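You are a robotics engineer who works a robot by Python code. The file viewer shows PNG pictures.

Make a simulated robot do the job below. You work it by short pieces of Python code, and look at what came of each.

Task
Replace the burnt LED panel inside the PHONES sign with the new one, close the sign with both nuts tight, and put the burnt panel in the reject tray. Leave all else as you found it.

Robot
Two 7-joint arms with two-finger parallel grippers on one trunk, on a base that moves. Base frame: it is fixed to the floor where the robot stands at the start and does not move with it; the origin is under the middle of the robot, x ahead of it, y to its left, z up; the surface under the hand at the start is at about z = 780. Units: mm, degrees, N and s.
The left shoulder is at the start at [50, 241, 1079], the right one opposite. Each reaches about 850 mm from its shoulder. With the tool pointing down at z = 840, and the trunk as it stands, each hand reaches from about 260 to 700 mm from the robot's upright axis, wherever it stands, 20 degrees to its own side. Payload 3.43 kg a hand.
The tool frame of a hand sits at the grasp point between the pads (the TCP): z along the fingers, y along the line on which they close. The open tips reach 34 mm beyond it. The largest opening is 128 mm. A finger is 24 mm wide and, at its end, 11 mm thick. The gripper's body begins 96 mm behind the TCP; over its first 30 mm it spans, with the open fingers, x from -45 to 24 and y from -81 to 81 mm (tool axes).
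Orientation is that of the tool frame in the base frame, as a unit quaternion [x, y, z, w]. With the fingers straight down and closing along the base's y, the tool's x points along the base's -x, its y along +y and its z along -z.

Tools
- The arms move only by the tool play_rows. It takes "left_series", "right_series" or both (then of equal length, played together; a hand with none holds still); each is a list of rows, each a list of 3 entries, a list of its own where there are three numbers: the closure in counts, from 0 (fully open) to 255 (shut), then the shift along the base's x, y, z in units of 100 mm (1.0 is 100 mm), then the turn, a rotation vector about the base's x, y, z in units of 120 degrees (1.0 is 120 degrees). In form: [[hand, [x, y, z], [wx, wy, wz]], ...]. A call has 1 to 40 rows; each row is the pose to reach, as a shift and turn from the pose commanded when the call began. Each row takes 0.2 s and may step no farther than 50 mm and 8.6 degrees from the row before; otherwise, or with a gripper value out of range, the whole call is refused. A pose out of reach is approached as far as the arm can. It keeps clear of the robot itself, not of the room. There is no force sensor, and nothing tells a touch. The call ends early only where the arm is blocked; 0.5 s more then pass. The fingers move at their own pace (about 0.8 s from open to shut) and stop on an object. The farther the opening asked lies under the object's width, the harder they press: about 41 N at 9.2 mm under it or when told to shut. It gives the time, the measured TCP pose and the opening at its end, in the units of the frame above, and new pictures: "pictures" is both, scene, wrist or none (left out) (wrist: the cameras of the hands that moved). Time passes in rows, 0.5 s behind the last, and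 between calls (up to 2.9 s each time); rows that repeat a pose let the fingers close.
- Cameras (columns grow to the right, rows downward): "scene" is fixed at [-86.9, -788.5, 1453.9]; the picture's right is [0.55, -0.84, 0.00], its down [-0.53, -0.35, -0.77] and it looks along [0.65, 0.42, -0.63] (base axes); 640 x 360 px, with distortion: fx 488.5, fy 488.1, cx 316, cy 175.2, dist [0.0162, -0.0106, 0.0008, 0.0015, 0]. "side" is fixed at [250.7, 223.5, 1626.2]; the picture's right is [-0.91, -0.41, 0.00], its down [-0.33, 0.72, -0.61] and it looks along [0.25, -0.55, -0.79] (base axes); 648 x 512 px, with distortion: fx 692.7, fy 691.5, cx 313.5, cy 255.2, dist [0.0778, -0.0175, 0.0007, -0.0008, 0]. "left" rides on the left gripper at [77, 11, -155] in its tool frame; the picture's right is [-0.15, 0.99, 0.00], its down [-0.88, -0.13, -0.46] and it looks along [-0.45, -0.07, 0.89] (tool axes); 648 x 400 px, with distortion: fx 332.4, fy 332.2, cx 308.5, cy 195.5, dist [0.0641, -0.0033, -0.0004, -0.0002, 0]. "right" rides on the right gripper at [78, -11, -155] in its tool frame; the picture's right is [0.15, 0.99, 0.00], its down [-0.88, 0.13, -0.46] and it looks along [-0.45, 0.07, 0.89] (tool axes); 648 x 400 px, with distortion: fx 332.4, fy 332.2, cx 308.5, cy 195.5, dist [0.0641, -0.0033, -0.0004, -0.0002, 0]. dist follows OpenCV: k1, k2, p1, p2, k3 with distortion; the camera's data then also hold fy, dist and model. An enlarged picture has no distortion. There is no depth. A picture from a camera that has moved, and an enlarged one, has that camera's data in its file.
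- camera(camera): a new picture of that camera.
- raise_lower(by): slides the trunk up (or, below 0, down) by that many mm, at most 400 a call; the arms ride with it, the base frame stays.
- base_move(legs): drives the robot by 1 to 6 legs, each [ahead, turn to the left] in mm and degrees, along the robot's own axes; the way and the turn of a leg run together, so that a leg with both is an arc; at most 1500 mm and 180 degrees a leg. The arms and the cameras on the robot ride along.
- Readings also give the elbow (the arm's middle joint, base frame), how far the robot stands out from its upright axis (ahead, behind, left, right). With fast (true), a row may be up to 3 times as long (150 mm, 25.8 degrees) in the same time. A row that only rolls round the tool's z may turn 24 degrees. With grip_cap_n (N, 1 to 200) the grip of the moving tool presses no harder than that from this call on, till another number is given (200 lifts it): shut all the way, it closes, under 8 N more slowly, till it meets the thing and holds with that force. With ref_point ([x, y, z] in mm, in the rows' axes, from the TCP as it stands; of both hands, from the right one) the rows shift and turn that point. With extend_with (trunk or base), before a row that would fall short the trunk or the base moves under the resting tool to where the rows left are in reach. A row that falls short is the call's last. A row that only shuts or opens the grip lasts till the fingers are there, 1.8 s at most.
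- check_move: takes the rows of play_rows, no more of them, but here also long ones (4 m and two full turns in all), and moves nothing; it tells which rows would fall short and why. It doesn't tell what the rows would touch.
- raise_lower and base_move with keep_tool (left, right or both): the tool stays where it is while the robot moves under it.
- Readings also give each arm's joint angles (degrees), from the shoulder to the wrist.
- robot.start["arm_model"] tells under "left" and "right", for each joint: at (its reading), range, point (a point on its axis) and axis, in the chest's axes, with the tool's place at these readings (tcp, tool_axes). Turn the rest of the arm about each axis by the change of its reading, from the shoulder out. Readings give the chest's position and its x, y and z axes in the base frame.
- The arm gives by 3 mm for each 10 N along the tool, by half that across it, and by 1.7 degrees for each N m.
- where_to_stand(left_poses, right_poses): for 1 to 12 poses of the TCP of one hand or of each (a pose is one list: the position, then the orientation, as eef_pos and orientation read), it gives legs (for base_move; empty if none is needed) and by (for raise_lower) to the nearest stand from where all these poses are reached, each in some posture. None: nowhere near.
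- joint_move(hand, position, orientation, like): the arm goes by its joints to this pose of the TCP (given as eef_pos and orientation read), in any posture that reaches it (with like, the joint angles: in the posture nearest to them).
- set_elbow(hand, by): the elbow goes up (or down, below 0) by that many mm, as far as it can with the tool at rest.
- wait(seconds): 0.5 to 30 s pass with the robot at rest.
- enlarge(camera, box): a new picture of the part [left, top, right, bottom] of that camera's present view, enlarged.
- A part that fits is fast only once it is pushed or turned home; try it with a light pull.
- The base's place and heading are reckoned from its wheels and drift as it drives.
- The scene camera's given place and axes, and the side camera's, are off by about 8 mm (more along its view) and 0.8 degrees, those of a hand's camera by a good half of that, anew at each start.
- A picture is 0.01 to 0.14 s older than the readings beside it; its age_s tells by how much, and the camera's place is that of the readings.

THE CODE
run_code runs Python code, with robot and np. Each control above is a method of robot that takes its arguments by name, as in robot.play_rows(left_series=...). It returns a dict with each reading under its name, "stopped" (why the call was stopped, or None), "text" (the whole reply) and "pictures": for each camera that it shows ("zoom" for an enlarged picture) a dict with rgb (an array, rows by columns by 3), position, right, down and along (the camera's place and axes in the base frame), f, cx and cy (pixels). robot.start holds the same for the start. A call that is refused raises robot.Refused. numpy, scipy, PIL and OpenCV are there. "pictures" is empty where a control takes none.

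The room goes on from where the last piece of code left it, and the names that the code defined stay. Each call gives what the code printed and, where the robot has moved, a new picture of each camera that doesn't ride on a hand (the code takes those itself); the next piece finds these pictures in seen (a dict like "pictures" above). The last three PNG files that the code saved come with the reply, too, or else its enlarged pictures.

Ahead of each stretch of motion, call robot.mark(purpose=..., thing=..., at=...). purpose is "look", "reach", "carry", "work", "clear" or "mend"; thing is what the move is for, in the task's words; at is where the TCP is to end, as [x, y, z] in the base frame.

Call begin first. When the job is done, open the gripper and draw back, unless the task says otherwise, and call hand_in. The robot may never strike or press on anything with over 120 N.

Request:
begin()

```text
The code runs in /workdir/runs/start0.
time: 0.0
left_eef_pos: [436.2, 66.3, 1060.7]
left_orientation: [-0.001, 1.0, 0.0, 0.0]
left_finger_gap: 128.0
left_joint angles: [113.6, 19.9, -81.8, 85.2, -68.3, 107.2, -109.6]
left_elbow: [321.7, 327.6, 1200.0]
right_eef_pos: [327.3, -295.3, 1096.2]
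right_orientation: [0.0, 1.0, 0.0, 0.0]
right_finger_gap: 127.8
right_joint angles: [-7.7, 128.2, 38.6, 111.1, -44.3, 97.7, -139.5]
right_elbow: [96.5, -477.3, 1276.7]
trunk travel left (down, up): [-250.0, 151.0]
robot x, y, heading: [-2.4, -0.6, 0.2]
stands out: [481.0, 280.0, 392.0, 552.0]
chest position: [0.0, 0.5, 1078.7]
chest axes: [[1.0, 0.0, 0.0], [0.0, 1.0, 0.0], [0.0, 0.0, 1.0]]
at 0 s; pictures: scene, side
```

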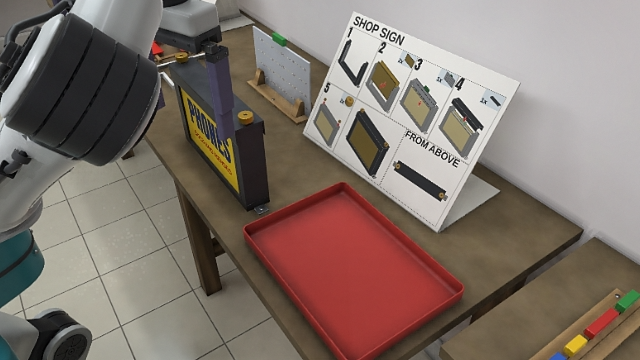

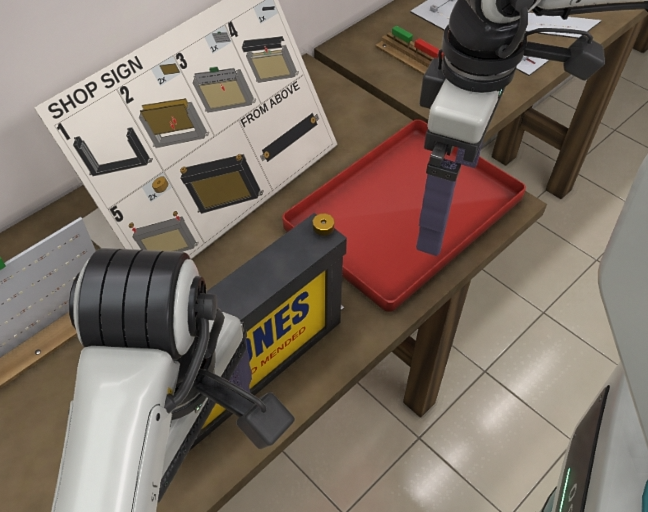

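```python
import numpy as np, cv2
from PIL import Image
print(robot.start.keys())
print(robot.start['arm_model'])
def save(p,name):
    Image.fromarray(p['rgb']).save(name)
r=robot.enlarge(camera='scene',box=[300,0,530,240]); save(r['pictures']['zoom'],'a.png'); print(r['text'])
r=robot.camera(camera='left'); save(r['pictures']['left'],'b.png'); L0=r['pictures']['left']
r=robot.camera(camera='right'); save(r['pictures']['right'],'c.png'); R0=r['pictures']['right']
print({k:v for k,v in L0.items() if k!='rgb'})
print({k:v for k,v in robot.start['pictures']['scene'].items() if k!='rgb'})
```

```text
dict_keys(['stopped', 'text', 'time', 'left_eef_pos', 'left_orientation', 'left_finger_gap', 'left_joint angles', 'left_elbow', 'right_eef_pos', 'right_orientation', 'right_finger_gap', 'right_joint angles', 'right_elbow', 'trunk travel left (down, up)', 'robot x, y, heading', 'stands out', 'chest position', 'chest axes', 'pictures', 'arm_model'])
{'left': {'at': [113.62, 19.89, -81.83, 85.22, -68.32, 107.16, -109.63], 'range': [[-66.0, 170.0], [-23.0, 147.0], [-147.0, 147.0], [2.0, 144.0], [-164.0, 164.0], [-115.0, 115.0], [-172.0, 172.0]], 'point': [[50.0, 176.8, 0.0], [50.0, 241.2, 0.0], [130.1, 272.8, 35.0], [322.1, 328.0, 122.1], [369.8, 250.0, 157.5], [435.6, 66.6, 217.8], [435.7, 66.5, 162.8]], 'axis': [[0.0, -1.0, 0.0], [-0.4006, 0.0, 0.9162], [-0.8616, -0.3402, -0.3768], [0.4409, -0.1336, -0.8876], [-0.3225, 0.8992, -0.2955], [0.9412, 0.3377, 0.0004], [-0.0006, 0.0004, 1.0]], 'slides': [False, False, False, False, False, False, False], 'tcp': [435.8, 66.5, -18.2], 'tool_axes': [[-1.0, -0.0019, -0.0006], [-0.0019, 1.0, -0.0004], [0.0006, -0.0004, -1.0]]}, 'right': {'at': [-7.71, 128.22, 38.59, 111.12, -44.32, 97.71, -139.51], 'range': [[-66.0, 170.0], [-23.0, 147.0], [-147.0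, 147.0], [2.0, 144.0], [-164.0, 164.0], [-115.0, 115.0], [-172.0, 172.0]], 'point': [[50.0, -176.7, 0.0], [50.0, -241.1, 0.0], [57.7, -314.2, 57.0], [92.5, -477.0, 197.7], [172.5, -427.1, 224.7], [326.3, -295.9, 252.1], [326.3, -295.9, 197.1]], 'axis': [[0.0, -1.0, 0.0], [-0.991, 0.0, 0.1341], [0.083, -0.7857, 0.6131], [-0.5357, 0.4836, 0.6922], [0.754, 0.6431, 0.1342], [-0.6489, 0.7609, -0.0002], [0.0002, -0.0001, -1.0]], 'slides': [False, False, False, False, False, False, False], 'tcp': [326.4, -296.0, 16.1], 'tool_axes': [[-1.0, 0.0006, -0.0002], [0.0006, 1.0, -0.0001], [0.0002, -0.0001, -1.0]]}}
1.49 times; it has an f, cx and cy of its own
{'position': array([ 358.2,   76.9, 1215.1]), 'right': array([1.437e-01, 9.896e-01, 7.000e-04]), 'down': array([ 0.8802, -0.1281,  0.457 ]), 'along': array([ 0.4523, -0.065 , -0.8894]), 'f': 332.4, 'cx': 308.5, 'cy': 195.5, 'fy': 332.2, 'dist': array([ 0.0641, -0.0033, -0.0004, -0.0002,  0.    ]), 'model': 'radial', 'age_s': 0.042}
{'position': array([ -86.9, -788.5, 1453.9]), 'right': array([ 0.5452, -0.8383,  0.    ]), 'down': array([-0.5321, -0.346 , -0.7728]), 'along': array([ 0.6478,  0.4213, -0.6347]), 'f': 488.5, 'cx': 316.0, 'cy': 175.2, 'fy': 488.1, 'dist': array([ 0.0162, -0.0106,  0.0008,  0.0015,  0.    ]), 'model': 'radial', 'age_s': 0.047}
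at 0 s; pictures: a.png, b.png, c.png
```

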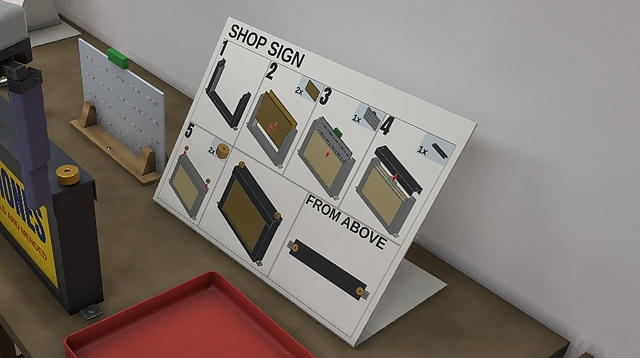

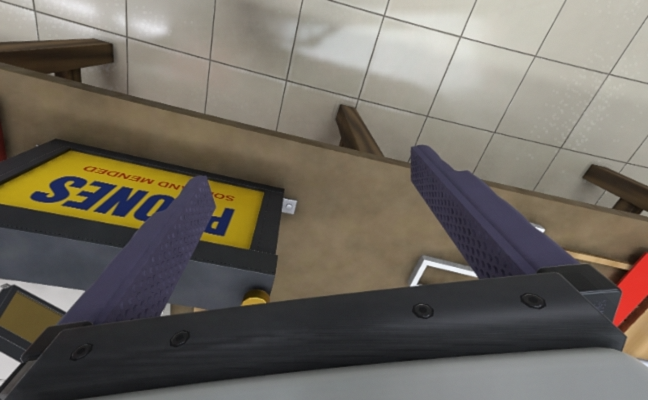

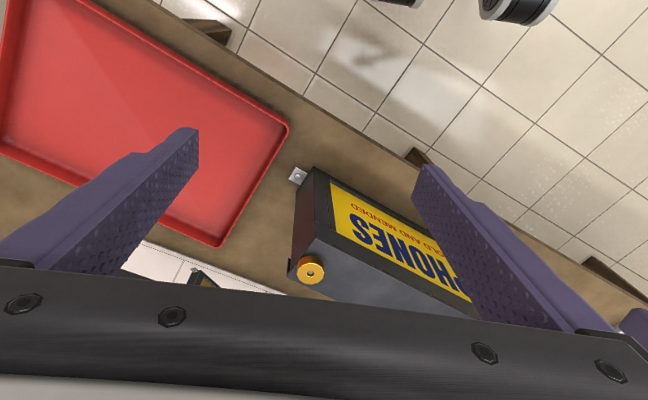

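```python
r=robot.enlarge(camera='side',box=[30,0,200,140]); save(r['pictures']['zoom'],'a.png'); print(r['text'])
r=robot.enlarge(camera='side',box=[170,0,350,170]); save(r['pictures']['zoom'],'b.png'); print(r['text'])
r=robot.enlarge(camera='side',box=[100,130,290,270]); save(r['pictures']['zoom'],'c.png'); print(r['text'])
```

```text
3.69 times; it has an f, cx and cy of its own
3.05 times; it has an f, cx and cy of its own
3.44 times; it has an f, cx and cy of its own
at 0 s; pictures: a.png, b.png, c.png
```

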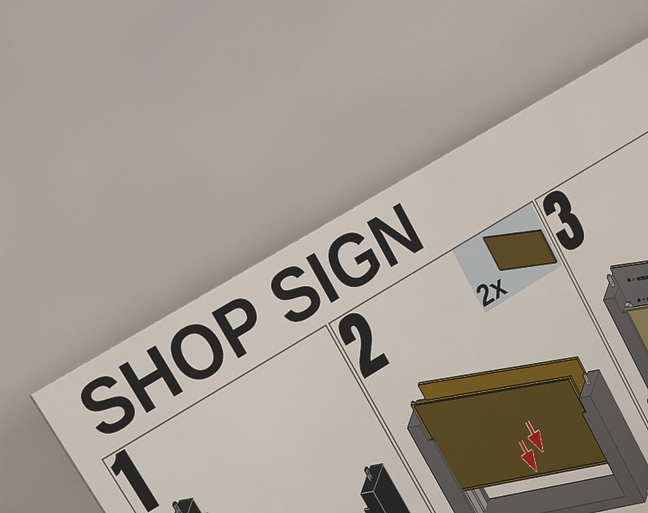

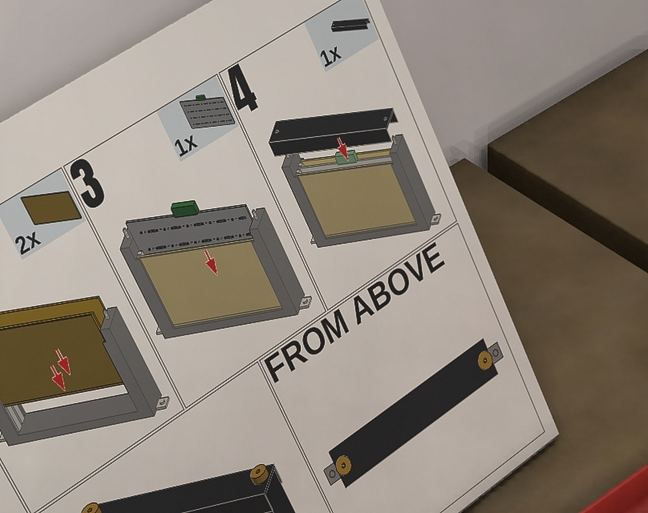

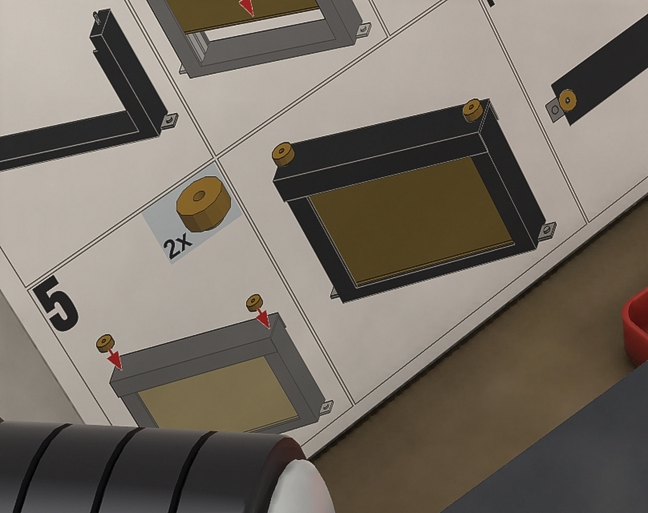

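```python
r=robot.enlarge(camera='scene',box=[390,50,510,160]); save(r['pictures']['zoom'],'a.png'); print(r['text'])
r=robot.enlarge(camera='scene',box=[230,10,330,130]); save(r['pictures']['zoom'],'b.png'); print(r['text'])
r=robot.enlarge(camera='scene',box=[150,30,290,230]); save(r['pictures']['zoom'],'c.png'); print(r['text'])
```

```text
3.26 times; it has an f, cx and cy of its own
2.99 times; it has an f, cx and cy of its own
1.79 times; it has an f, cx and cy of its own
at 0 s; pictures: a.png, b.png, c.png
```

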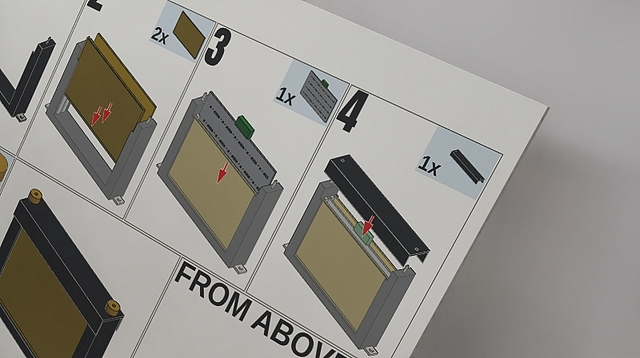

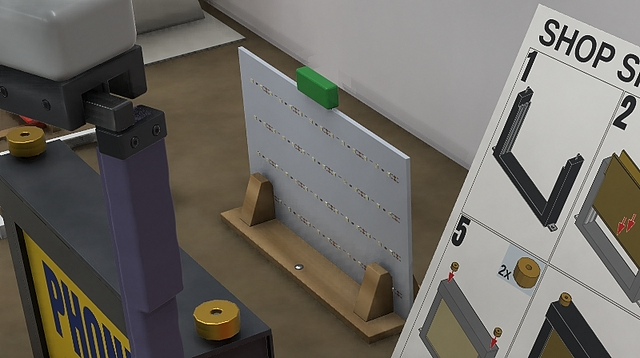

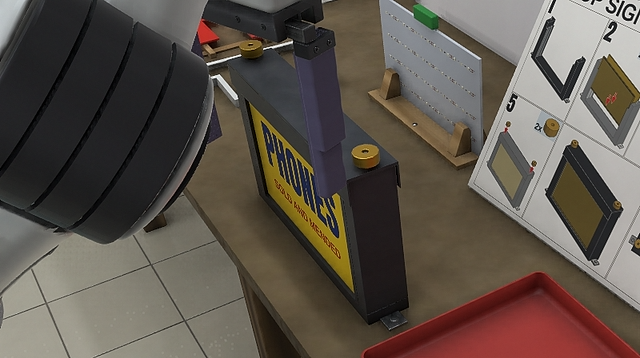

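```python
def ray(p,u,v):
    fy=p.get('fy',p['f'])
    if 'dist' in p and p['dist'] is not None:
        K=np.array([[p['f'],0,p['cx']],[0,fy,p['cy']],[0,0,1.]])
        x,y=cv2.undistortPoints(np.array([[[u,v]]],float),K,np.array(p['dist'],float))[0,0]
    else:
        x=(u-p['cx'])/p['f']; y=(v-p['cy'])/fy
    d=np.array(p['along'])+x*np.array(p['right'])+y*np.array(p['down'])
    return np.array(p['position'],float), d/np.linalg.norm(d)
def proj(p,X):
    X=np.atleast_2d(np.array(X,float))-np.array(p['position'])
    c=np.stack([X@p['right'],X@p['down'],X@p['along']],1)
    K=np.array([[p['f'],0,p['cx']],[0,p.get('fy',p['f']),p['cy']],[0,0,1.]])
    d=np.array(p['dist'],float) if 'dist' in p and p['dist'] is not None else np.zeros(5)
    return cv2.projectPoints(c,np.zeros(3),np.zeros(3),K,d)[0][:,0]
def tri(*rays):
    A=np.zeros((3,3));b=np.zeros(3)
    for o,d in rays:
        M=np.eye(3)-np.outer(d,d);A+=M;b+=M@o
    X=np.linalg.solve(A,b)
    return X,[round(float(np.linalg.norm(np.cross(X-o,d))),1) for o,d in rays]
def onz(p,u,v,z):
    o,d=ray(p,u,v); return o+d*(z-o[2])/d[2]
def zoom(cam,box,name=None):
    p=robot.enlarge(camera=cam,box=box)['pictures']['zoom']
    if name: save(p,name)
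    return p
np.set_printoptions(precision=2,suppress=True)
Za=zoom('scene',[215,95,285,145],'a.png')
Zb=zoom('side',[280,185,380,265],'b.png')
Zc=zoom('right',[270,235,360,305],'c.png')
print({k:v for k,v in Zc.items() if k!='rgb'})
```

```text
{'position': array([ 250.1, -306.9, 1250.9]), 'right': array([-0.15,  0.99,  0.  ]), 'down': array([0.88, 0.13, 0.46]), 'along': array([ 0.45,  0.07, -0.89]), 'f': 1904.1, 'cx': 286.9, 'cy': -225.9, 'age_s': 0.027}
at 0 s; pictures: a.png, b.png, c.png
```

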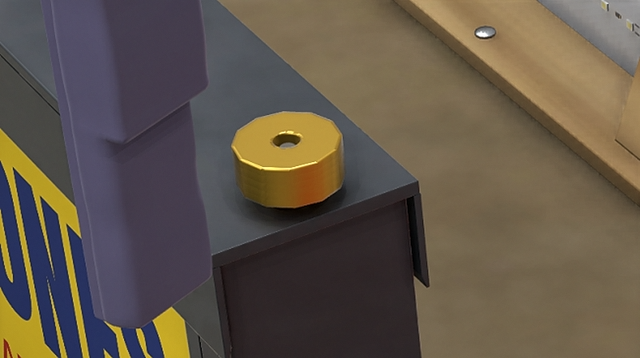

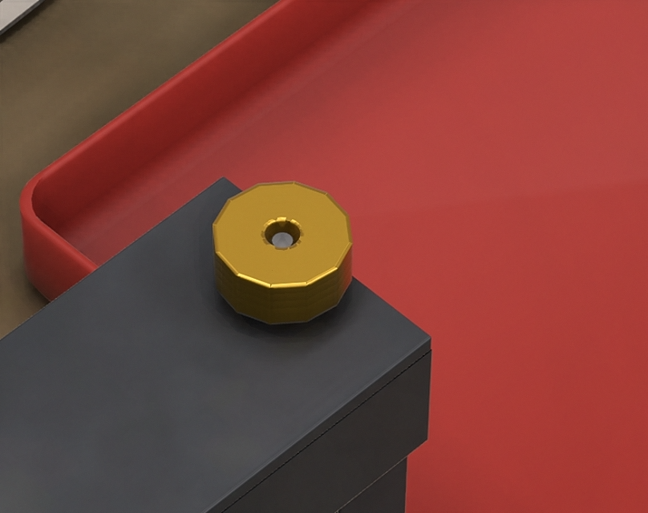

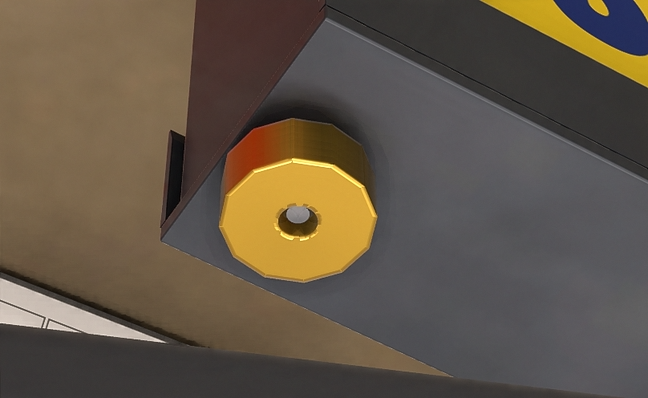

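```python
S0=robot.start['pictures']['scene']; D0=robot.start['pictures']['side']
print('nutR',tri(ray(Za,287,139),ray(Zb,282,233),ray(Zc,298,221)))
print('nutR sc+side',tri(ray(Za,287,139),ray(Zb,282,233)))
print('nutR sc+r',tri(ray(Za,287,139),ray(Zc,298,221)))
print('nutR side+r',tri(ray(Zb,282,233),ray(Zc,298,221)))
print('cap back R',tri(ray(Za,418,183),ray(Zb,223,178),ray(Zc,161,240)))
print('cap front R',tri(ray(Za,213,257),ray(Zb,431,338),ray(Zc,327,19)))
Zd=zoom('scene',[150,35,220,85],'a.png')
Ze=zoom('left',[215,245,315,315],'b.png')
Zf=zoom('left',[230,165,330,235],'c.png')
```

```text
nutR (array([ 467.17, -275.46,  986.5 ]), [3.2, 2.8, 4.7])
nutR sc+side (array([ 465.82, -278.16,  984.55]), [0.8, 0.8])
nutR sc+r (array([ 476.47, -270.77,  978.49]), [1.7, 1.7])
nutR side+r (array([ 463.93, -272.39,  993.22]), [1.9, 1.9])
cap back R (array([ 489.76, -297.78,  968.88]), [3.0, 3.1, 4.8])
cap front R (array([ 436.04, -275.55,  969.33]), [3.5, 2.8, 5.0])
at 0 s; pictures: a.png, b.png, c.png
```

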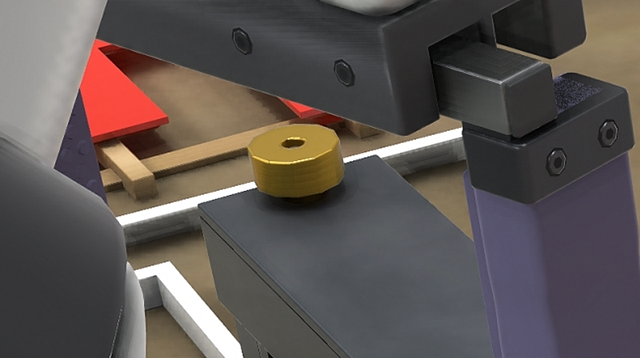

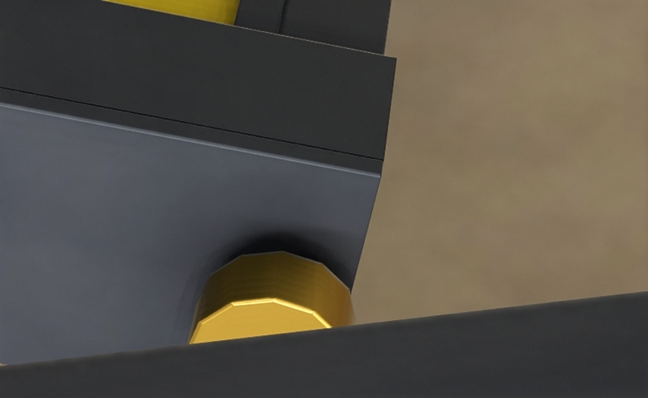

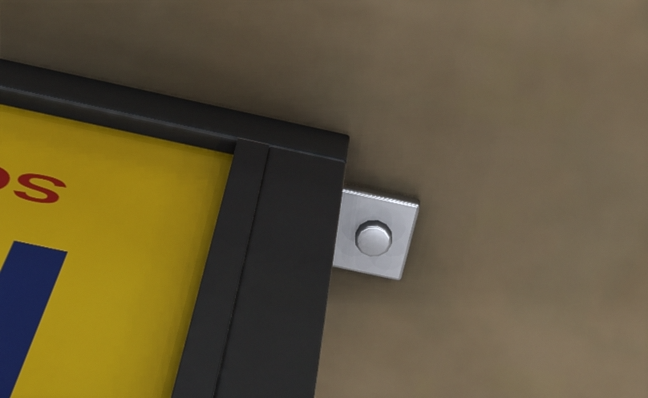

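```python
print('nutL scene onz',onz(Zd,293,142,985))
print('cap front L',tri(ray(Zd,199,205),ray(Ze,381,176)))
print('cap back L scene',onz(Zd,377,155,969))
print('foot L screw',onz(Zf,373,238,784))
print('foot R screw',onz(R0,297,176,784), onz(S0,261,210,784))
print('table edge side',[onz(D0,u,v,780) for u,v in [(545,208),(215,510),(380,355)]])
print('table edge L',[onz(L0,u,v,780) for u,v in [(0,65),(340,148),(640,218)]])
print('table edge R',[onz(R0,u,v,780) for u,v in [(130,0),(400,155),(640,305)]])
print('table scene',[onz(S0,u,v,780) for u,v in [(583,229),(490,170),(260,25),(160,160),(320,358)]])
print('tray scene',[onz(S0,u,v,800) for u,v in [(243,228),(343,181),(465,288)]])
print('tray side',[onz(D0,u,v,800) for u,v in [(283,215),(418,120),(526,187),(390,306)]])
print('board scene',[onz(S0,u,v,780) for u,v in [(303,134),(439,232),(500,192)]])
print('board top', tri(ray(S0,354,11),ray(D0,35,107)))
print('white frame',[onz(L0,u,v,790) for u,v in [(420,258),(470,268),(408,288),(545,228)]])
Zg=zoom('side',[0,200,130,400],'a.png')
Zh=zoom('scene',[240,15,320,125],'b.png')
Zi=zoom('left',[390,190,648,360],'c.png')
```

```text
nutL scene onz [576.6   -9.63 985.  ]
cap front L (array([560.78,  16.06, 966.96]), [3.3, 3.3])
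cap back L scene [606.88 -11.44 969.  ]
foot L screw [592.05  13.71 784.  ]
foot R screw [ 455.96 -294.11  784.  ] [ 445.77 -311.62  784.  ]
table edge side [array([ 219.51, -610.44,  780.  ]), array([467.91,  28.47, 780.  ]), array([ 363.66, -247.66,  780.  ])]
table edge L [array([ 357.79, -287.16,  780.  ]), array([513.31,  98.27, 780.  ]), array([684.85, 513.8 , 780.  ])]
table edge R [array([ 261.05, -519.36,  780.  ]), array([ 401.76, -146.43,  780.  ]), array([620.84, 347.62, 780.  ])]
table scene [array([ 742.96, -855.69,  780.  ]), array([ 824.34, -651.4 ,  780.  ]), array([1184.34,  270.49,  780.  ]), array([454.25, -16.15, 780.  ]), array([ 244.08, -580.16,  780.  ])]
tray scene [array([ 376.3 , -324.95,  800.  ]), array([ 595.16, -411.86,  800.  ]), array([ 469.09, -718.48,  800.  ])]
tray side [array([ 590.  , -407.34,  800.  ]), array([ 470.04, -704.56,  800.  ]), array([ 258.28, -623.18,  800.  ]), array([ 376.46, -316.35,  800.  ])]
board scene [array([ 715.69, -228.95,  780.  ]), array([ 585.67, -629.78,  780.  ]), array([ 763.4 , -691.75,  780.  ])]
board top (array([ 865.71, -266.22, 1035.75]), [6.8, 6.8])
white frame [array([709.45, 203.88, 790.  ]), array([739.77, 281.31, 790.  ]), array([769.05, 184.39, 790.  ]), array([677.66, 381.84, 790.  ])]
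at 0 s; pictures: a.png, b.png, c.png
```

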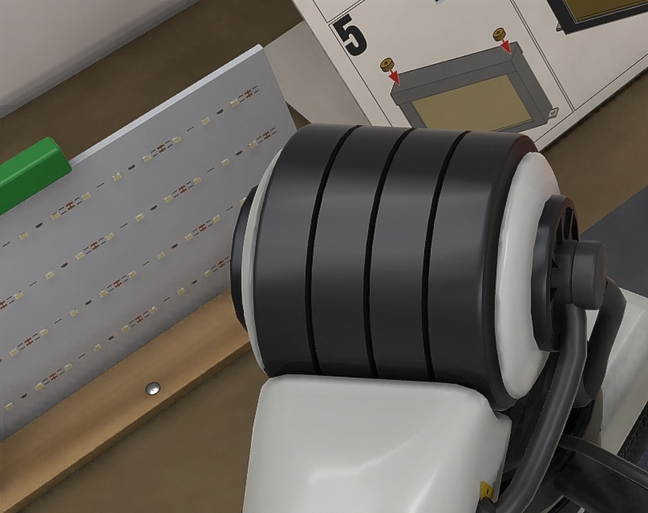

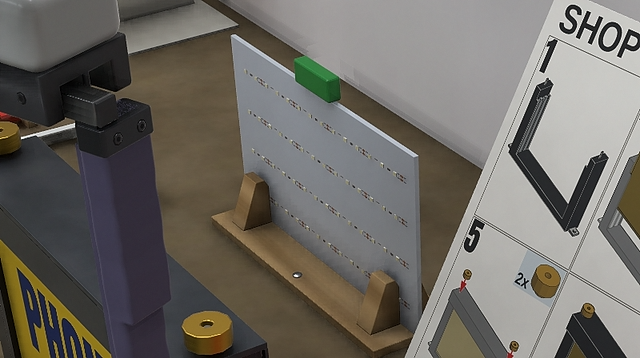

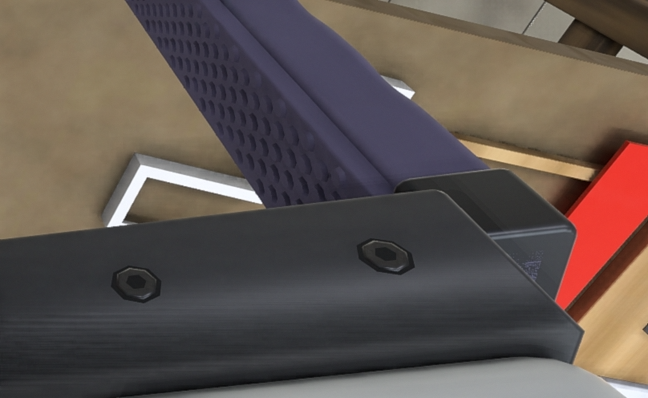

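```python
from scipy.spatial.transform import Rotation as Rot
pc,e=tri(ray(Zh,417,155),ray(Zg,262,46)); print('panel top right corner',pc,e)
print('screw',tri(ray(Zh,297,275),ray(Zg,153,389)))
print('panel top left', onz(Zh,233,36,pc[2]))
print('tab', tri(ray(Zh,335,79),ray(Zg,55,139)))
print('tab l', onz(Zh,300,58,pc[2]+15), onz(Zh,335,79,pc[2]+15))
print('base', [onz(Zh,u,v,790) for u,v in [(211,216),(375,352),(412,335)]])
def q_yaw(a):
    # tool down, turned by a deg about base z from the start orientation
    return (Rot.from_euler('z',a,degrees=True)*Rot.from_quat([0,1,0,0])).as_quat()
def P(pos,a): return list(map(float,pos))+list(map(float,q_yaw(a)))
print(robot.where_to_stand(left_poses=[P([577,-10,990],a) for a in (-22,68)]+[P([860,-40,950],68),P([860,-40,1050],68),P([522,-142,1150],68),P([522,-142,950],68)], right_poses=[P([467,-275,990],-22),P([522,-142,1150],68),P([522,-142,950],68),P([420,-510,850],68)])['text'])
```

```text
panel top right corner [ 783.13 -200.64  927.17] [6.1, 6.1]
screw (array([805.92, -64.56, 773.38]), [6.1, 6.1])
panel top left [890.97  49.62 927.17]
tab (array([824.72, -99.2 , 945.25]), [5.6, 5.6])
tab l [857.83 -45.54 942.17] [840.94 -91.63 942.17]
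base [array([831.67,  40.43, 790.  ]), array([ 734.73, -198.04,  790.  ]), array([ 769.59, -208.35,  790.  ])]
legs: [[0.0, -18.4], [237.2, 0.0], [0.0, -11.6]]
by: 100.0
at 0 s; pictures: scene, side
```

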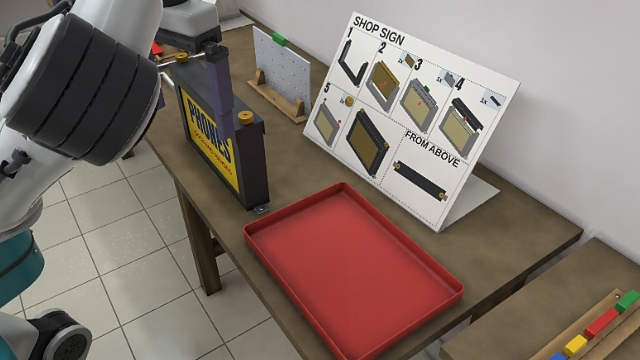

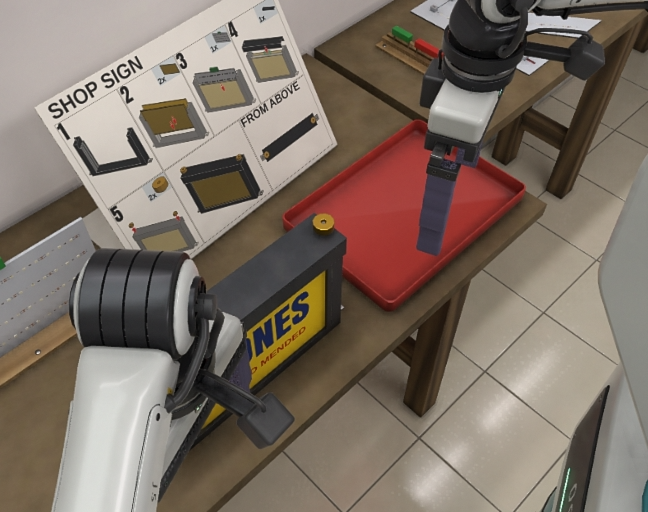

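```python
TH=np.radians(-22.0)
nv=np.array([np.cos(TH),np.sin(TH),0]); tv=np.array([-np.sin(TH),np.cos(TH),0]); zv=np.array([0,0,1.])
def nt(X): X=np.array(X,float); return np.array([X@nv,X@tv,X[2]])
def W(n,t,z): return n*nv+t*tv+z*zv
print('leg side',[nt(onz(D0,u,v,0)) for u,v in [(403,403),(420,416),(435,403)]])
print('leg scene',[nt(onz(S0,u,v,0)) for u,v in [(200,280),(208,296),(222,290)]])
print('legs left cam',[nt(onz(L0,u,v,0)) for u,v in [(340,104),(355,108),(590,166),(583,178),(112,42),(112,62)]])
print('legs right cam',[nt(onz(R0,u,v,0)) for u,v in [(415,148),(590,255),(230,25)]])
print('edge',[nt(x) for x in [[219.51,-610.44,780],[467.91,28.47,780],[357.79,-287.16,780],[684.85,513.8,780],[261.05,-519.36,780],[620.84,347.62,780]]])
print('wheels R cam',[onz(R0,u,v,100) for u,v in [(520,25),(400,5),(555,5)]])
print('base scene',[onz(S0,u,v,z) for u,v,z in [(92,340,100),(40,255,500),(50,310,200)]])
zoom('scene',[0,160,300,360],'a.png'); zoom('side',[380,150,648,512],'b.png'); zoom('left',[0,0,648,260],'c.png')
```

```text
leg side [array([ 555.21, -398.41,    0.  ]), array([ 502.74, -403.05,    0.  ]), array([ 499.81, -457.24,    0.  ])]
leg scene [array([524.21, 431.26,  -0.  ]), array([517.46, 348.22,   0.  ]), array([570.65, 343.2 ,   0.  ])]
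legs left cam [array([524.49, 376.7 ,   0.  ]), array([525.4 , 433.16,   0.  ]), array([ 535.21, 1360.04,    0.  ]), array([ 584.93, 1365.63,    0.  ]), array([ 518.06, -395.01,    0.  ]), array([ 579.95, -397.73,    0.  ])]
legs right cam [array([508.52, 387.78,   0.  ]), array([ 523.46, 1366.29,    0.  ]), array([ 484.87, -408.76,    0.  ])]
edge [array([ 432.2 , -483.76,  780.  ]), array([423.17, 201.68, 780.  ]), array([ 439.31, -132.22,  780.  ]), array([442.51, 732.94, 780.  ]), array([ 436.6 , -383.75,  780.  ]), array([445.41, 554.88, 780.  ])]
wheels R cam [array([174.64, 322.2 , 100.  ]), array([168.79, -45.  , 100.  ]), array([115.83, 396.42, 100.  ])]
base scene [array([245.19, 253.51, 100.  ]), array([231.42, 262.26, 500.  ]), array([216.98, 368.3 , 200.  ])]
at 0 s; pictures: a.png, b.png, c.png
```

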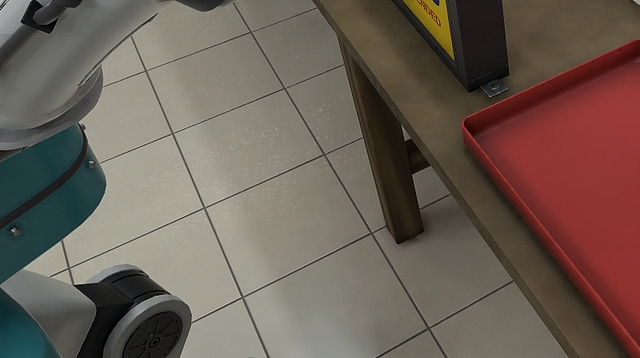

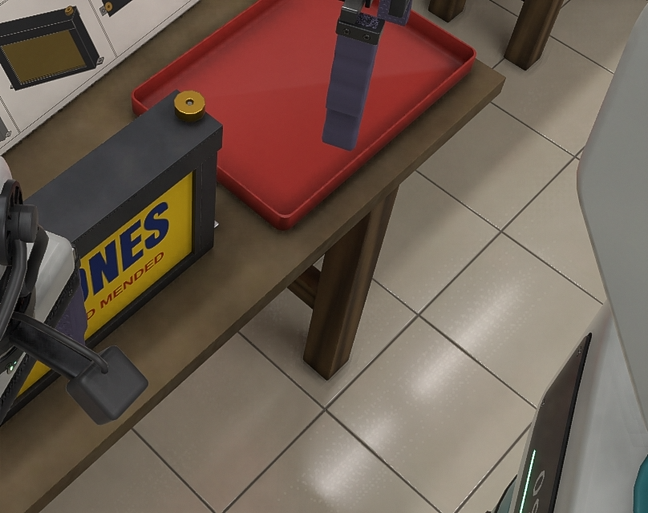

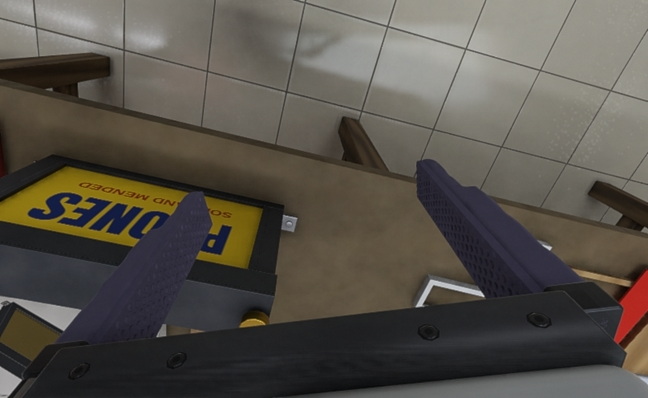

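```python
from scipy.optimize import least_squares
AM=robot.start['arm_model']
def rotm(ax,a):
    ax=np.array(ax,float);ax/=np.linalg.norm(ax)
    K=np.array([[0,-ax[2],ax[1]],[ax[2],0,-ax[0]],[-ax[1],ax[0],0]])
    return np.eye(3)+np.sin(a)*K+(1-np.cos(a))*K@K
def fk(h,q,pts=False):
    m=AM[h];R=np.eye(3);p=np.zeros(3);out=[];axs=[]
    for i in range(7):
        c=np.array(m['point'][i]); out.append(R@c+p); axs.append(R@np.array(m['axis'][i]))
        Ri=rotm(m['axis'][i],np.radians(q[i]-m['at'][i]))
        p=p+R@(c-Ri@c);R=R@Ri
    T=R@np.array(m['tcp'])+p; RT=R@np.array(m['tool_axes']).T
    return (T,RT,out,axs) if pts else (T,RT)
def ik(h,pos,Rt,q0,w=0.02,it=60):
    m=AM[h];lo,hi=np.array(m['range']).T
    q=np.array(q0,float)
    for k in range(it):
        T,R,pt,ax=fk(h,q,True)
        e=np.r_[pos-T,200*Rot.from_matrix(Rt@R.T).as_rotvec()]
        if np.linalg.norm(e)<0.2: break
        J=np.array([np.r_[np.cross(a,T-c),200*a] for a,c in zip(ax,pt)]).T
        act=np.ones(7)
        for _ in range(3):
            Ja=J*act
            dq=np.degrees(Ja.T@np.linalg.solve(Ja@Ja.T+100*np.eye(6),e))
            bad=((q<=lo+1e-6)&(dq<0))|((q>=hi-1e-6)&(dq>0))
            if not bad.any(): break
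            act[bad]=0
        dq*=min(1,20/max(1e-9,np.abs(dq).max()))
        q=np.clip(q+dq,lo,hi)
    return q,np.linalg.norm(e)
def Rdown(yaw): return Rot.from_quat(q_yaw(yaw)).as_matrix()
def Rz(a): return Rot.from_euler('z',a,degrees=True).as_matrix()
def tochest(st,pos,R):
    x,y,hd,zc=st
    return Rz(-hd)@(np.array(pos)-np.array([x,y,zc])), Rz(-hd)@R
def path_ik(h,st,poses,q0,n=6):
    q=np.array(q0,float);res=[]
    T,R=fk(h,q)
    for name,pos,Rt in poses:
        p1,R1=tochest(st,pos,Rt)
        rv=Rot.from_matrix(R1@R.T).as_rotvec()
        for k in range(1,n+1):
            q,e=ik(h,T+(p1-T)*k/n,Rot.from_rotvec(rv*k/n).as_matrix()@R,q)
        T,R=p1,R1
        res.append((name,q.copy(),e,fk(h,q,True)[2][3]))
    return res
def Rt_(a): return Rot.from_rotvec(tv*np.radians(a)).as_matrix()
def show(st):
    print('stand',st,'nt',nt([st[0],st[1],0]))
    Lp=[('nutL',W(537,207,1005),Rdown(-22)),('cap',W(537,64,980),Rdown(-22+90)),('capdown',W(660,160,830),Rdown(68)),('newup',W(805,245,1040),Rdown(68)),('new',W(805,245,965),Rdown(68)),('over',W(537,64,1150),Rdown(68)),('in',W(537,64,970),Rdown(68))]
    Rp=[('nutR',W(537,-79,1005),Rdown(-22)),('nutdown',W(660,-60,816),Rdown(68)),('old',W(537,64,970),Rdown(68)),('oldup',W(537,64,1150),Rdown(68)),('tray0',W(640,-320,990),Rdown(68)),('tray45',W(540,-320,930),Rt_(-45)@Rdown(68)),('tray70',W(500,-320,860),Rt_(-70)@Rdown(68))]
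    for h,ps in (('left',Lp),('right',Rp)):
        for name,q,e,el in path_ik(h,st,ps,AM[h]['at']):
            print(h,name,np.round(q),round(e,1),np.round(el))
p=W(170,0,0); show((p[0],p[1],-22,1180))
p=W(110,-30,0); show((p[0],p[1],-42,1180))
```

```text
stand (np.float64(157.62125527635385), np.float64(-63.68312088070504), -22, 1180) nt [170.  -0.   0.]
left nutL [  99.   54.  -88.  123.  -80.   95. -110.] 0.0 [245. 480.  33.]
left cap [100.  27. -94. 114. -81.  87.  -3.] 0.0 [332. 362.  49.]
left capdown [  85.   33. -104.   89.  -94.   74.  -32.] 0.0 [320. 393. -29.]
left newup [101.  18. -96.  36. -82.  97. -72.] 0.0 [346. 317.  56.]
left new [ 95.  20. -97.  41. -83.  90. -70.] 0.1 [347. 331.  21.]
left over [118.  24. -84. 101. -61. 101.  -9.] 0.0 [306. 350. 138.]
left in [102.  26. -97. 114. -81.  84.  -3.] 0.0 [331. 361.  56.]
right nutR [-66. 147.  76. 118. -73.  77. -98.] 15.9 [ 299. -394.  106.]
right nutdown [ -66.  147.   40.  118. -110.   32. -172.] 120.8 [ 300. -399.   95.]
right old [ -66.  147.   71.  128.  -86.   52. -172.] 117.7 [ 300. -394.  104.]
right oldup [ -46.  147.   78.  120.  -59.   61. -172.] 121.9 [ 246. -394.  187.]
right tray0 [ -28.  147.    2.  130. -117.   23. -172.] 111.1 [ 188. -409.  221.]
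right tray45 [  -9.  112.  -25.  144. -164.   37. -172.] 29.5 [  85. -532.  104.]
right tray70 [ -37.  102.   -1.  144. -164.   53. -172.] 120.3 [ 105. -544.   40.]
stand (np.float64(90.75202619986926), np.float64(-69.02224091275394), -42, 1180) nt [110. -30.   0.]
left nutL [ 101.   87.  -88.  128.  -82.  100. -118.] 0.1 [ 86. 550.   8.]
left cap [ 98.  59. -92. 124. -84.  92.  -5.] 0.0 [224. 497.  24.]
left capdown [  82.   64. -101.   96.  -96.   73.  -36.] 0.0 [203. 510. -24.]
left newup [102.  49. -94.  46. -88. 100. -73.] 0.0 [265. 461.  45.]
left new [ 94.  51. -94.  50. -87.  91. -71.] 0.2 [259. 470.  14.]
left over [117.  53. -83. 111. -63. 110.  -6.] 0.1 [230. 476.  94.]
left in [ 98.  59. -94. 124. -85.  90.  -5.] 0.0 [224. 498.  24.]
right nutR [ -66.  147.   76.  122.  -84.   51. -109.] 144.2 [ 299. -394.  106.]
right nutdown [ -66.  147.   53.  126. -123.   35. -172.] 273.9 [ 300. -397.   98.]
right old [ -66.  147.   76.  135. -100.   44. -172.] 250.0 [ 299. -394.  106.]
right oldup [ -48.  147.   74.  118.  -71.   42. -172.] 273.2 [ 253. -394.  179.]
right tray0 [ -65.  147.   54.  114. -127.   46. -172.] 166.8 [ 299. -396.  103.]
right tray45 [ -64.  144.   42.  126. -151.   45. -167.] 0.1 [ 288. -413.  101.]
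right tray70 [ -66.  147.   35.  131. -164.   55. -153.] 91.8 [ 300. -400.   93.]
at 0 s; pictures: none, as the robot has not moved
```

```python
rng=np.random.default_rng(0)
def margin(h,q,idx=range(7)):
    lo,hi=np.array(AM[h]['range']).T
    return min(min(q[i]-lo[i],hi[i]-q[i]) for i in idx)
def sols(h,st,pos,Rt,N=25):
    lo,hi=np.array(AM[h]['range']).T
    p1,R1=tochest(st,pos,Rt);out=[]
    for k in range(N):
        q,e=ik(h,p1,R1,lo+(hi-lo)*rng.random(7),it=50)
        if e<0.5: out.append(q)
    return sorted(out,key=lambda q:-margin(h,q))
p=W(165,0,0); st=(p[0],p[1],-25,1200)
for name,pos,Rt in [('nutR',W(537,-79,1005),Rdown(-22)),('old',W(537,64,970),Rdown(-112)),('oldup',W(537,64,1150),Rdown(-112)),('tray0',W(680,-320,1000),Rdown(-112)),('tray45',W(560,-320,920),Rt_(-45)@Rdown(-112)),('tray70',W(520,-320,855),Rt_(-70)@Rdown(-112))]:
    print(name, Rt[:,2])
    for q in sols('right',st,pos,Rt,40)[:6]: print('   ',np.round(q),round(margin('right',q)),np.round(fk('right',q,True)[2][3]))
```

```text
nutR [ 0.  0. -1.]
    [ 134.   12. -131.  112.  128.  -54.   68.] 16 [ 278. -291.  205.]
    [ 87.  25. -80. 112. -89. 100. -96.] 15 [ 339. -354.   -9.]
    [ 139.    8. -135.  112.  135.  -50.   63.] 12 [ 265. -272.  222.]
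    [  79.   23.  -71.  112.   86. -108.   84.] 7 [ 339. -344.  -49.]
    [  78.   23.  -70.  112.   86. -108.   84.] 7 [ 339. -343.  -52.]
    [ 78.  22. -69. 112. -95. 109. -96.] 6 [ 339. -342.  -55.]
old [ 0.  0. -1.]
    [ 93.  -1. -91.  91. -87.  88.  -1.] 22 [ 359. -217.   14.]
    [ 88.  -1. -87.  91. -91.  93.  -1.] 22 [ 360. -217.   -7.]
    [ 94.  -1. -93.  91. -86.  87.  -1.] 22 [ 359. -217.   20.]
    [ 99.  -1. -98.  91. -81.  82.  -2.] 22 [ 356. -214.   47.]
    [ 110.   -4. -109.   91.  -69.   71.   -5.] 19 [ 342. -201.   99.]
    [ 85.  -1. -84.  91. -95.  97.  -1.] 18 [ 359. -215.  -26.]
oldup [ 0.  0. -1.]
    [122.  -2. -93.  81. -57.  92. -11.] 21 [ 311. -211.  165.]
    [124.  -2. -94.  81. -56.  91. -12.] 21 [ 307. -211.  171.]
    [ 134.   -4. -106.   81.  137.  -83.  162.] 10 [ 276. -202.  209.]
    [127.  -2. -98.  81. 128. -88. 166.] 6 [ 298. -209.  185.]
    [104.  -5. -70.  81. -79. 110.  -3.] 5 [ 347. -197.   80.]
    [104.  -5. -70.  81. -79. 110.  -3.] 5 [ 347. -197.   79.]
tray0 [ 0.  0. -1.]
    [ 111.   44. -116.   82.  -74.   81.  -59.] 31 [ 274. -443.   75.]
    [ 112.   43. -118.   82.  -73.   80.  -59.] 29 [ 274. -441.   80.]
    [ 115.   42. -123.   83.  111.  -78.  120.] 24 [ 273. -436.   93.]
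    [ 95.  47. -90.  82.  93. -93. 123.] 22 [ 277. -452.   18.]
    [ 89.  46. -82.  82. -92.  97. -57.] 18 [ 279. -452.   -2.]
    [ 85.  46. -76.  83. -95. 100. -57.] 15 [ 280. -450.  -14.]
tray45 [ 0.66 -0.26 -0.71]
    [-10.   5.  16. 142.  18. -89.  82.] 2 [  18. -274. -307.]
    [ -4. -10.  22. 142.  12. -94.  67.] 2 [  45. -194. -307.]
    [-13.  71. -11. 142.  23. -63. 148.] 2 [  46. -533. -106.]
    [  29.   85.  -58.  142. -161.   57.  -15.] 2 [  82. -548.  -36.]
    [-13.  71. -11. 142.  23. -63. 148.] 2 [  46. -533. -105.]
    [-17.  52.  -0. 142.  25. -71. 128.] 2 [  14. -485. -189.]
tray70 [ 0.87 -0.35 -0.34]
    [-46.  41.  -4. 131. 133.  25. -11.] 13 [-107. -442. -177.]
    [-45.  15.   8. 131.  14. -16.  93.] 13 [-148. -326. -224.]
    [-38.  63. -22. 131. 122.  44.  14.] 13 [ -26. -514. -127.]
    [-18.  74. -48. 131. 122.  56.  23.] 13 [  33. -535.  -99.]
    [-40.  -7.  20. 131.  52. -30.  41.] 13 [-133. -210. -249.]
    [ 14.  78. -83. 131. 123.  63.  28.] 13 [  73. -540.  -83.]
at 0 s; pictures: none, as the robot has not moved
```

```python
def ik2(h,pos,Rt,q0,it=40):
    lo,hi=np.array(AM[h]['range']).T; q=np.array(q0,float)
    for k in range(it):
        T,R,pt,ax=fk(h,q,True)
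        e=np.r_[pos-T,200*Rot.from_matrix(Rt@R.T).as_rotvec()]
        J=np.array([np.r_[np.cross(a,T-c),200*a] for a,c in zip(ax,pt)]).T
        Jp=J.T@np.linalg.inv(J@J.T+30*np.eye(6))
        g=np.exp(-(q-lo)/12)-np.exp(-(hi-q)/12)
        dq=np.degrees(Jp@e)+((np.eye(7)-Jp@J)@g*8 if k<it-5 else 0)
        dq*=min(1,20/max(1e-9,np.abs(dq).max()))
        q=np.clip(q+dq,lo,hi)
    return q,np.linalg.norm(e)
def path2(h,st,poses,q0,n=3):
    q=np.array(q0,float);res=[]
    T,R=fk(h,q)
    for name,pos,Rt in poses:
        p1,R1=tochest(st,pos,Rt)
        rv=Rot.from_matrix(R1@R.T).as_rotvec()
        for k in range(1,n+1):
            q,e=ik2(h,T+(p1-T)*k/n,Rot.from_rotvec(rv*k/n).as_matrix()@R,q,it=18)
        T,R=p1,R1
        res.append((name,q.copy(),e,fk(h,q,True)[2][3]))
    return res
Lp=[('nutL',W(537,207,1005),Rdown(68)),('nutdown',W(520,345,816),Rdown(68)),('cap',W(537,64,980),Rdown(68)),('capdown',W(660,160,830),Rdown(68)),('newup',W(805,245,1050),Rdown(68)),('new',W(805,245,985),Rdown(68)),('over',W(537,64,1180),Rdown(68)),('in',W(537,64,987),Rdown(68))]
Rp=[('nutR',W(537,-79,1005),Rdown(-112)),('nutdown',W(660,-70,816),Rdown(-112)),('old',W(537,64,987),Rdown(-112)),('oldup',W(537,64,1180),Rdown(-112)),('tray0',W(600,-320,1030),Rt_(-15)@Rdown(-112)),('tray45',W(540,-320,940),Rt_(-45)@Rdown(-112)),('tray70',W(500,-320,860),Rt_(-70)@Rdown(-112))]
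def show2(n,t,hd,zc):
    p=W(n,t,0); st=(p[0],p[1],hd,zc); print('STAND',n,t,hd,zc)
    for h,ps,q0 in (('left',Lp,[100,30,-90,110,-80,90,0]),('right',Rp,[100,30,-90,110,-80,90,0])):
        for name,q,e,el in path2(h,st,ps,q0):
            print('  ',h,name,np.round(q),'m',round(margin(h,q)),'e',round(e,1),np.round(nt(Rz(hd)@el+np.array([p[0],p[1],zc]))))
show2(105,0,-45,1220); show2(130,30,-38,1220); show2(110,50,-45,1220)
```

```text
STAND 105 0 -45 1220
   left nutL [103.  87. -98. 130. -87.  93. -24.] m 14 e 0.0 [ 398.  473. 1225.]
   left nutdown [  77.  101. -114.  117. -106.   57.  -46.] m 27 e 0.0 [ 327.  502. 1221.]
   left cap [ 93.  58. -94. 124. -90.  88.  -1.] m 20 e 0.0 [ 511.  363. 1227.]
   left capdown [  77.   62. -101.   94.  -98.   68.  -32.] m 46 e 0.0 [ 494.  384. 1180.]
   left newup [101.  53. -97.  52. -86.  96. -68.] m 19 e 0.0 [ 521.  340. 1256.]
   left new [  96.   54. -101.   54.  -83.   87.  -67.] m 28 e 0.0 [ 521.  344. 1236.]
   left over [ 130.   52. -101.  111.  -59.  101.   -7.] m 14 e 0.0 [ 484.  353. 1351.]
   left in [ 110.   56. -113.  124.  -84.   79.   -2.] m 20 e 0.0 [ 508.  358. 1278.]
   right nutR [ 99.  -5. -97.  75. -80.  85. -34.] m 18 e 0.0 [ 355. -317. 1264.]
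   right nutdown [  71.  -23. -101.    2.  -91.   75.  -72.] m 0 e 111.7 [ 351. -215. 1125.]
   right old [  72.  -23.  -98.    2.  -89.  102. -172.] m 0 e 445.5 [ 353. -216. 1131.]
   right oldup [ -11.  -23.  -94.    2.  -86.   73. -172.] m 0 e 952.1 [ 61. -92. 948.]
   right tray0 [ -58.  -23.  -94.    2.  -86.   52. -172.] m 0 e 1306.1 [-105.  -21. 1073.]
   right tray45 [  82.  -23. -104.    2.  -99.   93. -172.] m 0 e 380.7 [ 363. -221. 1174.]
   right tray70 [  78.  -23. -105.    2. -100.   84. -172.] m 0 e 448.5 [ 360. -219. 1155.]
STAND 130 30 -38 1220
   left nutL [ 103.   71. -100.  130.  -85.   89.  -16.] m 14 e 0.0 [ 437.  491. 1244.]
   left nutdown [  76.   89. -112.  121. -110.   60.  -37.] m 23 e 0.0 [ 351.  540. 1207.]
   left cap [ 94.  42. -95. 119. -89.  86.   3.] m 25 e 0.0 [ 532.  364. 1234.]
   left capdown [  79.   48. -103.   92.  -99.   70.  -28.] m 44 e 0.0 [ 512.  399. 1174.]
   left newup [101.  41. -99.  53. -83.  94. -63.] m 21 e 0.0 [ 530.  363. 1264.]
   left new [  96.   42. -103.   55.  -81.   86.  -62.] m 29 e 0.0 [ 531.  367. 1241.]
   left over [128.  38. -99. 106. -57.  96.  -6.] m 19 e 0.0 [ 490.  358. 1376.]
   left in [ 110.   39. -112.  119.  -81.   75.    2.] m 25 e 0.0 [ 526.  355. 1298.]
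   right nutR [100.  12. -98.  93. -80.  83. -25.] m 32 e 0.0 [ 391. -340. 1272.]
   right nutdown [  76.  -12. -103.   37.  -91.   73.  -56.] m 11 e 0.0 [ 412. -215. 1141.]
   right old [ 95. -13. -94.  75. -84.  86. -19.] m 10 e 0.0 [ 422. -213. 1242.]
   right oldup [121. -15. -90.  61. -60.  97. -28.] m 8 e 0.0 [ 382. -190. 1370.]
   right tray0 [ 107.   43. -107.   95.  -86.   71.  -55.] m 40 e 0.0 [ 279. -469. 1286.]
   right tray45 [  84.   67. -108.  128. -151.   49.  -19.] m 13 e 0.0 [ 169. -520. 1199.]
   right tray70 [ -25.   27.   -6.  120. -163.   20.  -86.] m 1 e 0.0 [ -22. -320.  960.]
STAND 110 50 -45 1220
   left nutL [ 103.   77. -100.  131.  -86.   90.  -14.] m 13 e 0.0 [ 446.  493. 1237.]
   left nutdown [  76.   95. -113.  122. -111.   59.  -34.] m 22 e 0.0 [ 362.  542. 1215.]
   left cap [ 93.  48. -95. 119. -89.  87.   4.] m 25 e 0.0 [ 540.  364. 1232.]
   left capdown [  78.   55. -102.   93.  -99.   69.  -26.] m 45 e 0.0 [ 519.  402. 1177.]
   left newup [101.  49. -98.  55. -84.  95. -61.] m 20 e 0.0 [ 534.  372. 1260.]
   left new [  96.   50. -102.   57.  -83.   86.  -60.] m 29 e 0.0 [ 535.  376. 1239.]
   left over [ 128.   43. -100.  107.  -59.   98.   -3.] m 17 e 0.0 [ 503.  359. 1366.]
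   left in [ 110.   45. -112.  119.  -82.   76.    3.] m 25 e 0.0 [ 534.  357. 1290.]
   right nutR [ 99.   3. -98.  81. -80.  84. -36.] m 26 e 0.0 [ 346. -309. 1266.]
   right nutdown [  72.  -23. -102.    5.  -89.   74.  -76.] m 0 e 57.5 [ 358. -166. 1129.]
   right old [  57.  -23. -104.    2.  -92.  102. -172.] m 0 e 481.1 [ 328. -153. 1065.]
   right oldup [ -20.  -23.  -85.    2.  -74.  105. -172.] m 0 e 920.2 [ 32. -27. 958.]
   right tray0 [ -35.  -23.  -42.    2.  -32.   64. -172.] m 0 e 1101.9 [-22. -11. 982.]
   right tray45 [170.  75.  25.   2.  36. 115. -18.] m 0 e 1064.0 [ -61. -467. 1294.]
   right tray70 [  66.  -23.  -72.    2.  -66.   56. -172.] m 0 e 432.2 [ 353. -164. 1114.]
at 0 s; pictures: none, as the robot has not moved
```

```python
def brief(r):
    for k in ['stopped','time','left_eef_pos','left_orientation','left_finger_gap','left_joint angles','right_eef_pos','right_orientation','right_finger_gap','right_joint angles','robot x, y, heading','chest position']:
        if k in r: print(k,r[k])
robot.mark(purpose='reach',thing='nuts of the PHONES sign',at=[577,-10,1005])
r=robot.raise_lower(by=135); print(r['text'])
r=robot.base_move(legs=[[146,-34]]); print(r['text'])
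last=r
L1=robot.camera(camera='left')['pictures']['left']; R1=robot.camera(camera='right')['pictures']['right']
save(L1,'a.png'); save(R1,'b.png')
```

```text
time: 2.2
left_eef_pos: [437.2, 66.3, 1194.5]
left_orientation: [-0.001, 1.0, 0.0, 0.0]
left_finger_gap: 128.0
left_joint angles: [113.6, 19.9, -81.9, 85.2, -68.3, 107.2, -109.7]
left_elbow: [324.1, 326.4, 1336.1]
right_eef_pos: [327.0, -296.6, 1228.2]
right_orientation: [0.0, 1.0, 0.0, 0.0]
right_finger_gap: 127.8
right_joint angles: [-7.8, 128.2, 38.7, 111.1, -44.3, 97.8, -139.5]
right_elbow: [91.9, -477.1, 1410.6]
trunk travel left (down, up): [-385.0, 16.0]
robot x, y, heading: [-2.4, -0.6, 0.2]
stands out: [481.0, 280.0, 392.0, 552.0]
chest position: [-0.6, 0.2, 1213.5]
chest axes: [[1.0, 0.0, -0.0001], [0.0, 1.0, 0.0], [0.0001, 0.0, 1.0]]
time: 4.6
left_eef_pos: [540.0, -230.0, 1194.6]
left_orientation: [0.289, 0.957, 0.0, 0.001]
left_finger_gap: 128.0
left_joint angles: [113.7, 19.8, -81.8, 85.1, -68.3, 107.2, -109.6]
left_elbow: [590.3, 51.3, 1335.1]
right_eef_pos: [247.5, -470.4, 1228.4]
right_orientation: [0.291, 0.957, 0.0, 0.0]
right_finger_gap: 127.8
right_joint angles: [-7.8, 128.3, 38.7, 110.9, -44.3, 97.8, -139.5]
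right_elbow: [-45.4, -491.2, 1410.0]
trunk travel left (down, up): [-384.0, 17.0]
robot x, y, heading: [138.8, -41.6, -33.6]
stands out: [481.0, 280.0, 391.0, 552.0]
chest position: [140.8, -42.7, 1212.5]
chest axes: [[0.8314, -0.5556, 0.0], [0.5556, 0.8314, 0.0001], [-0.0001, 0.0, 1.0]]
at 5 s; pictures: scene, side, a.png, b.png
```

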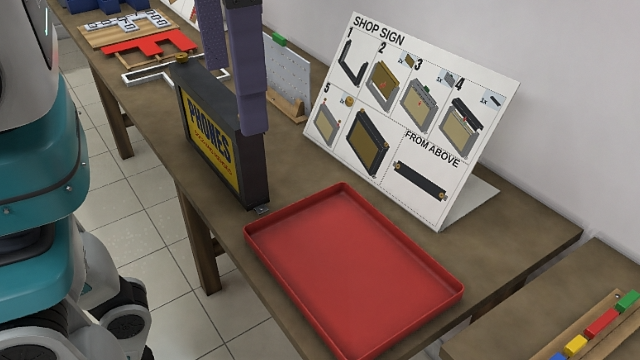

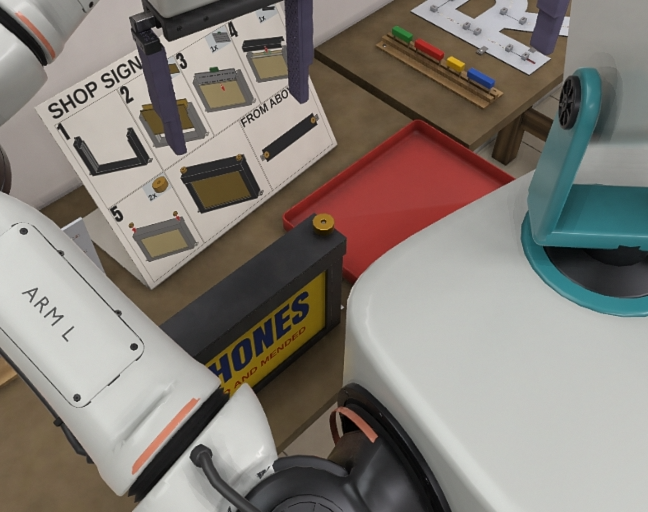

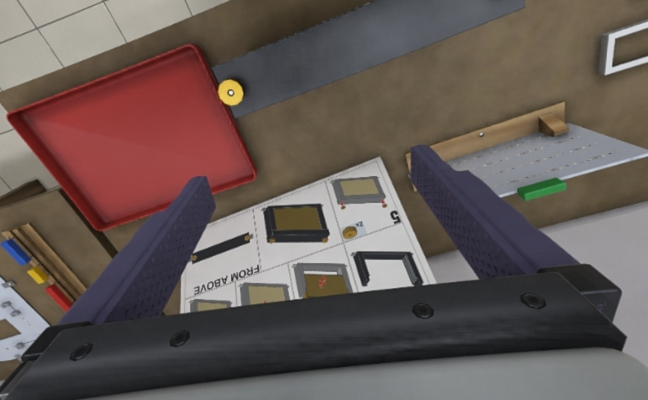

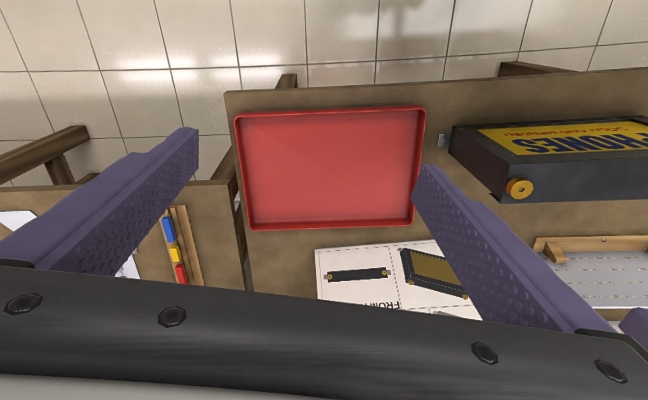

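```python
L1a=zoom('left',[190,45,298,125],'a.png')
L1b=zoom('left',[440,90,648,220],'b.png')
R1a=zoom('right',[430,115,570,215],'c.png')
R1b=zoom('right',[520,215,648,325])
L1c=zoom('left',[490,160,598,226])
```

```text
at 5 s; pictures: a.png, b.png, c.png
```

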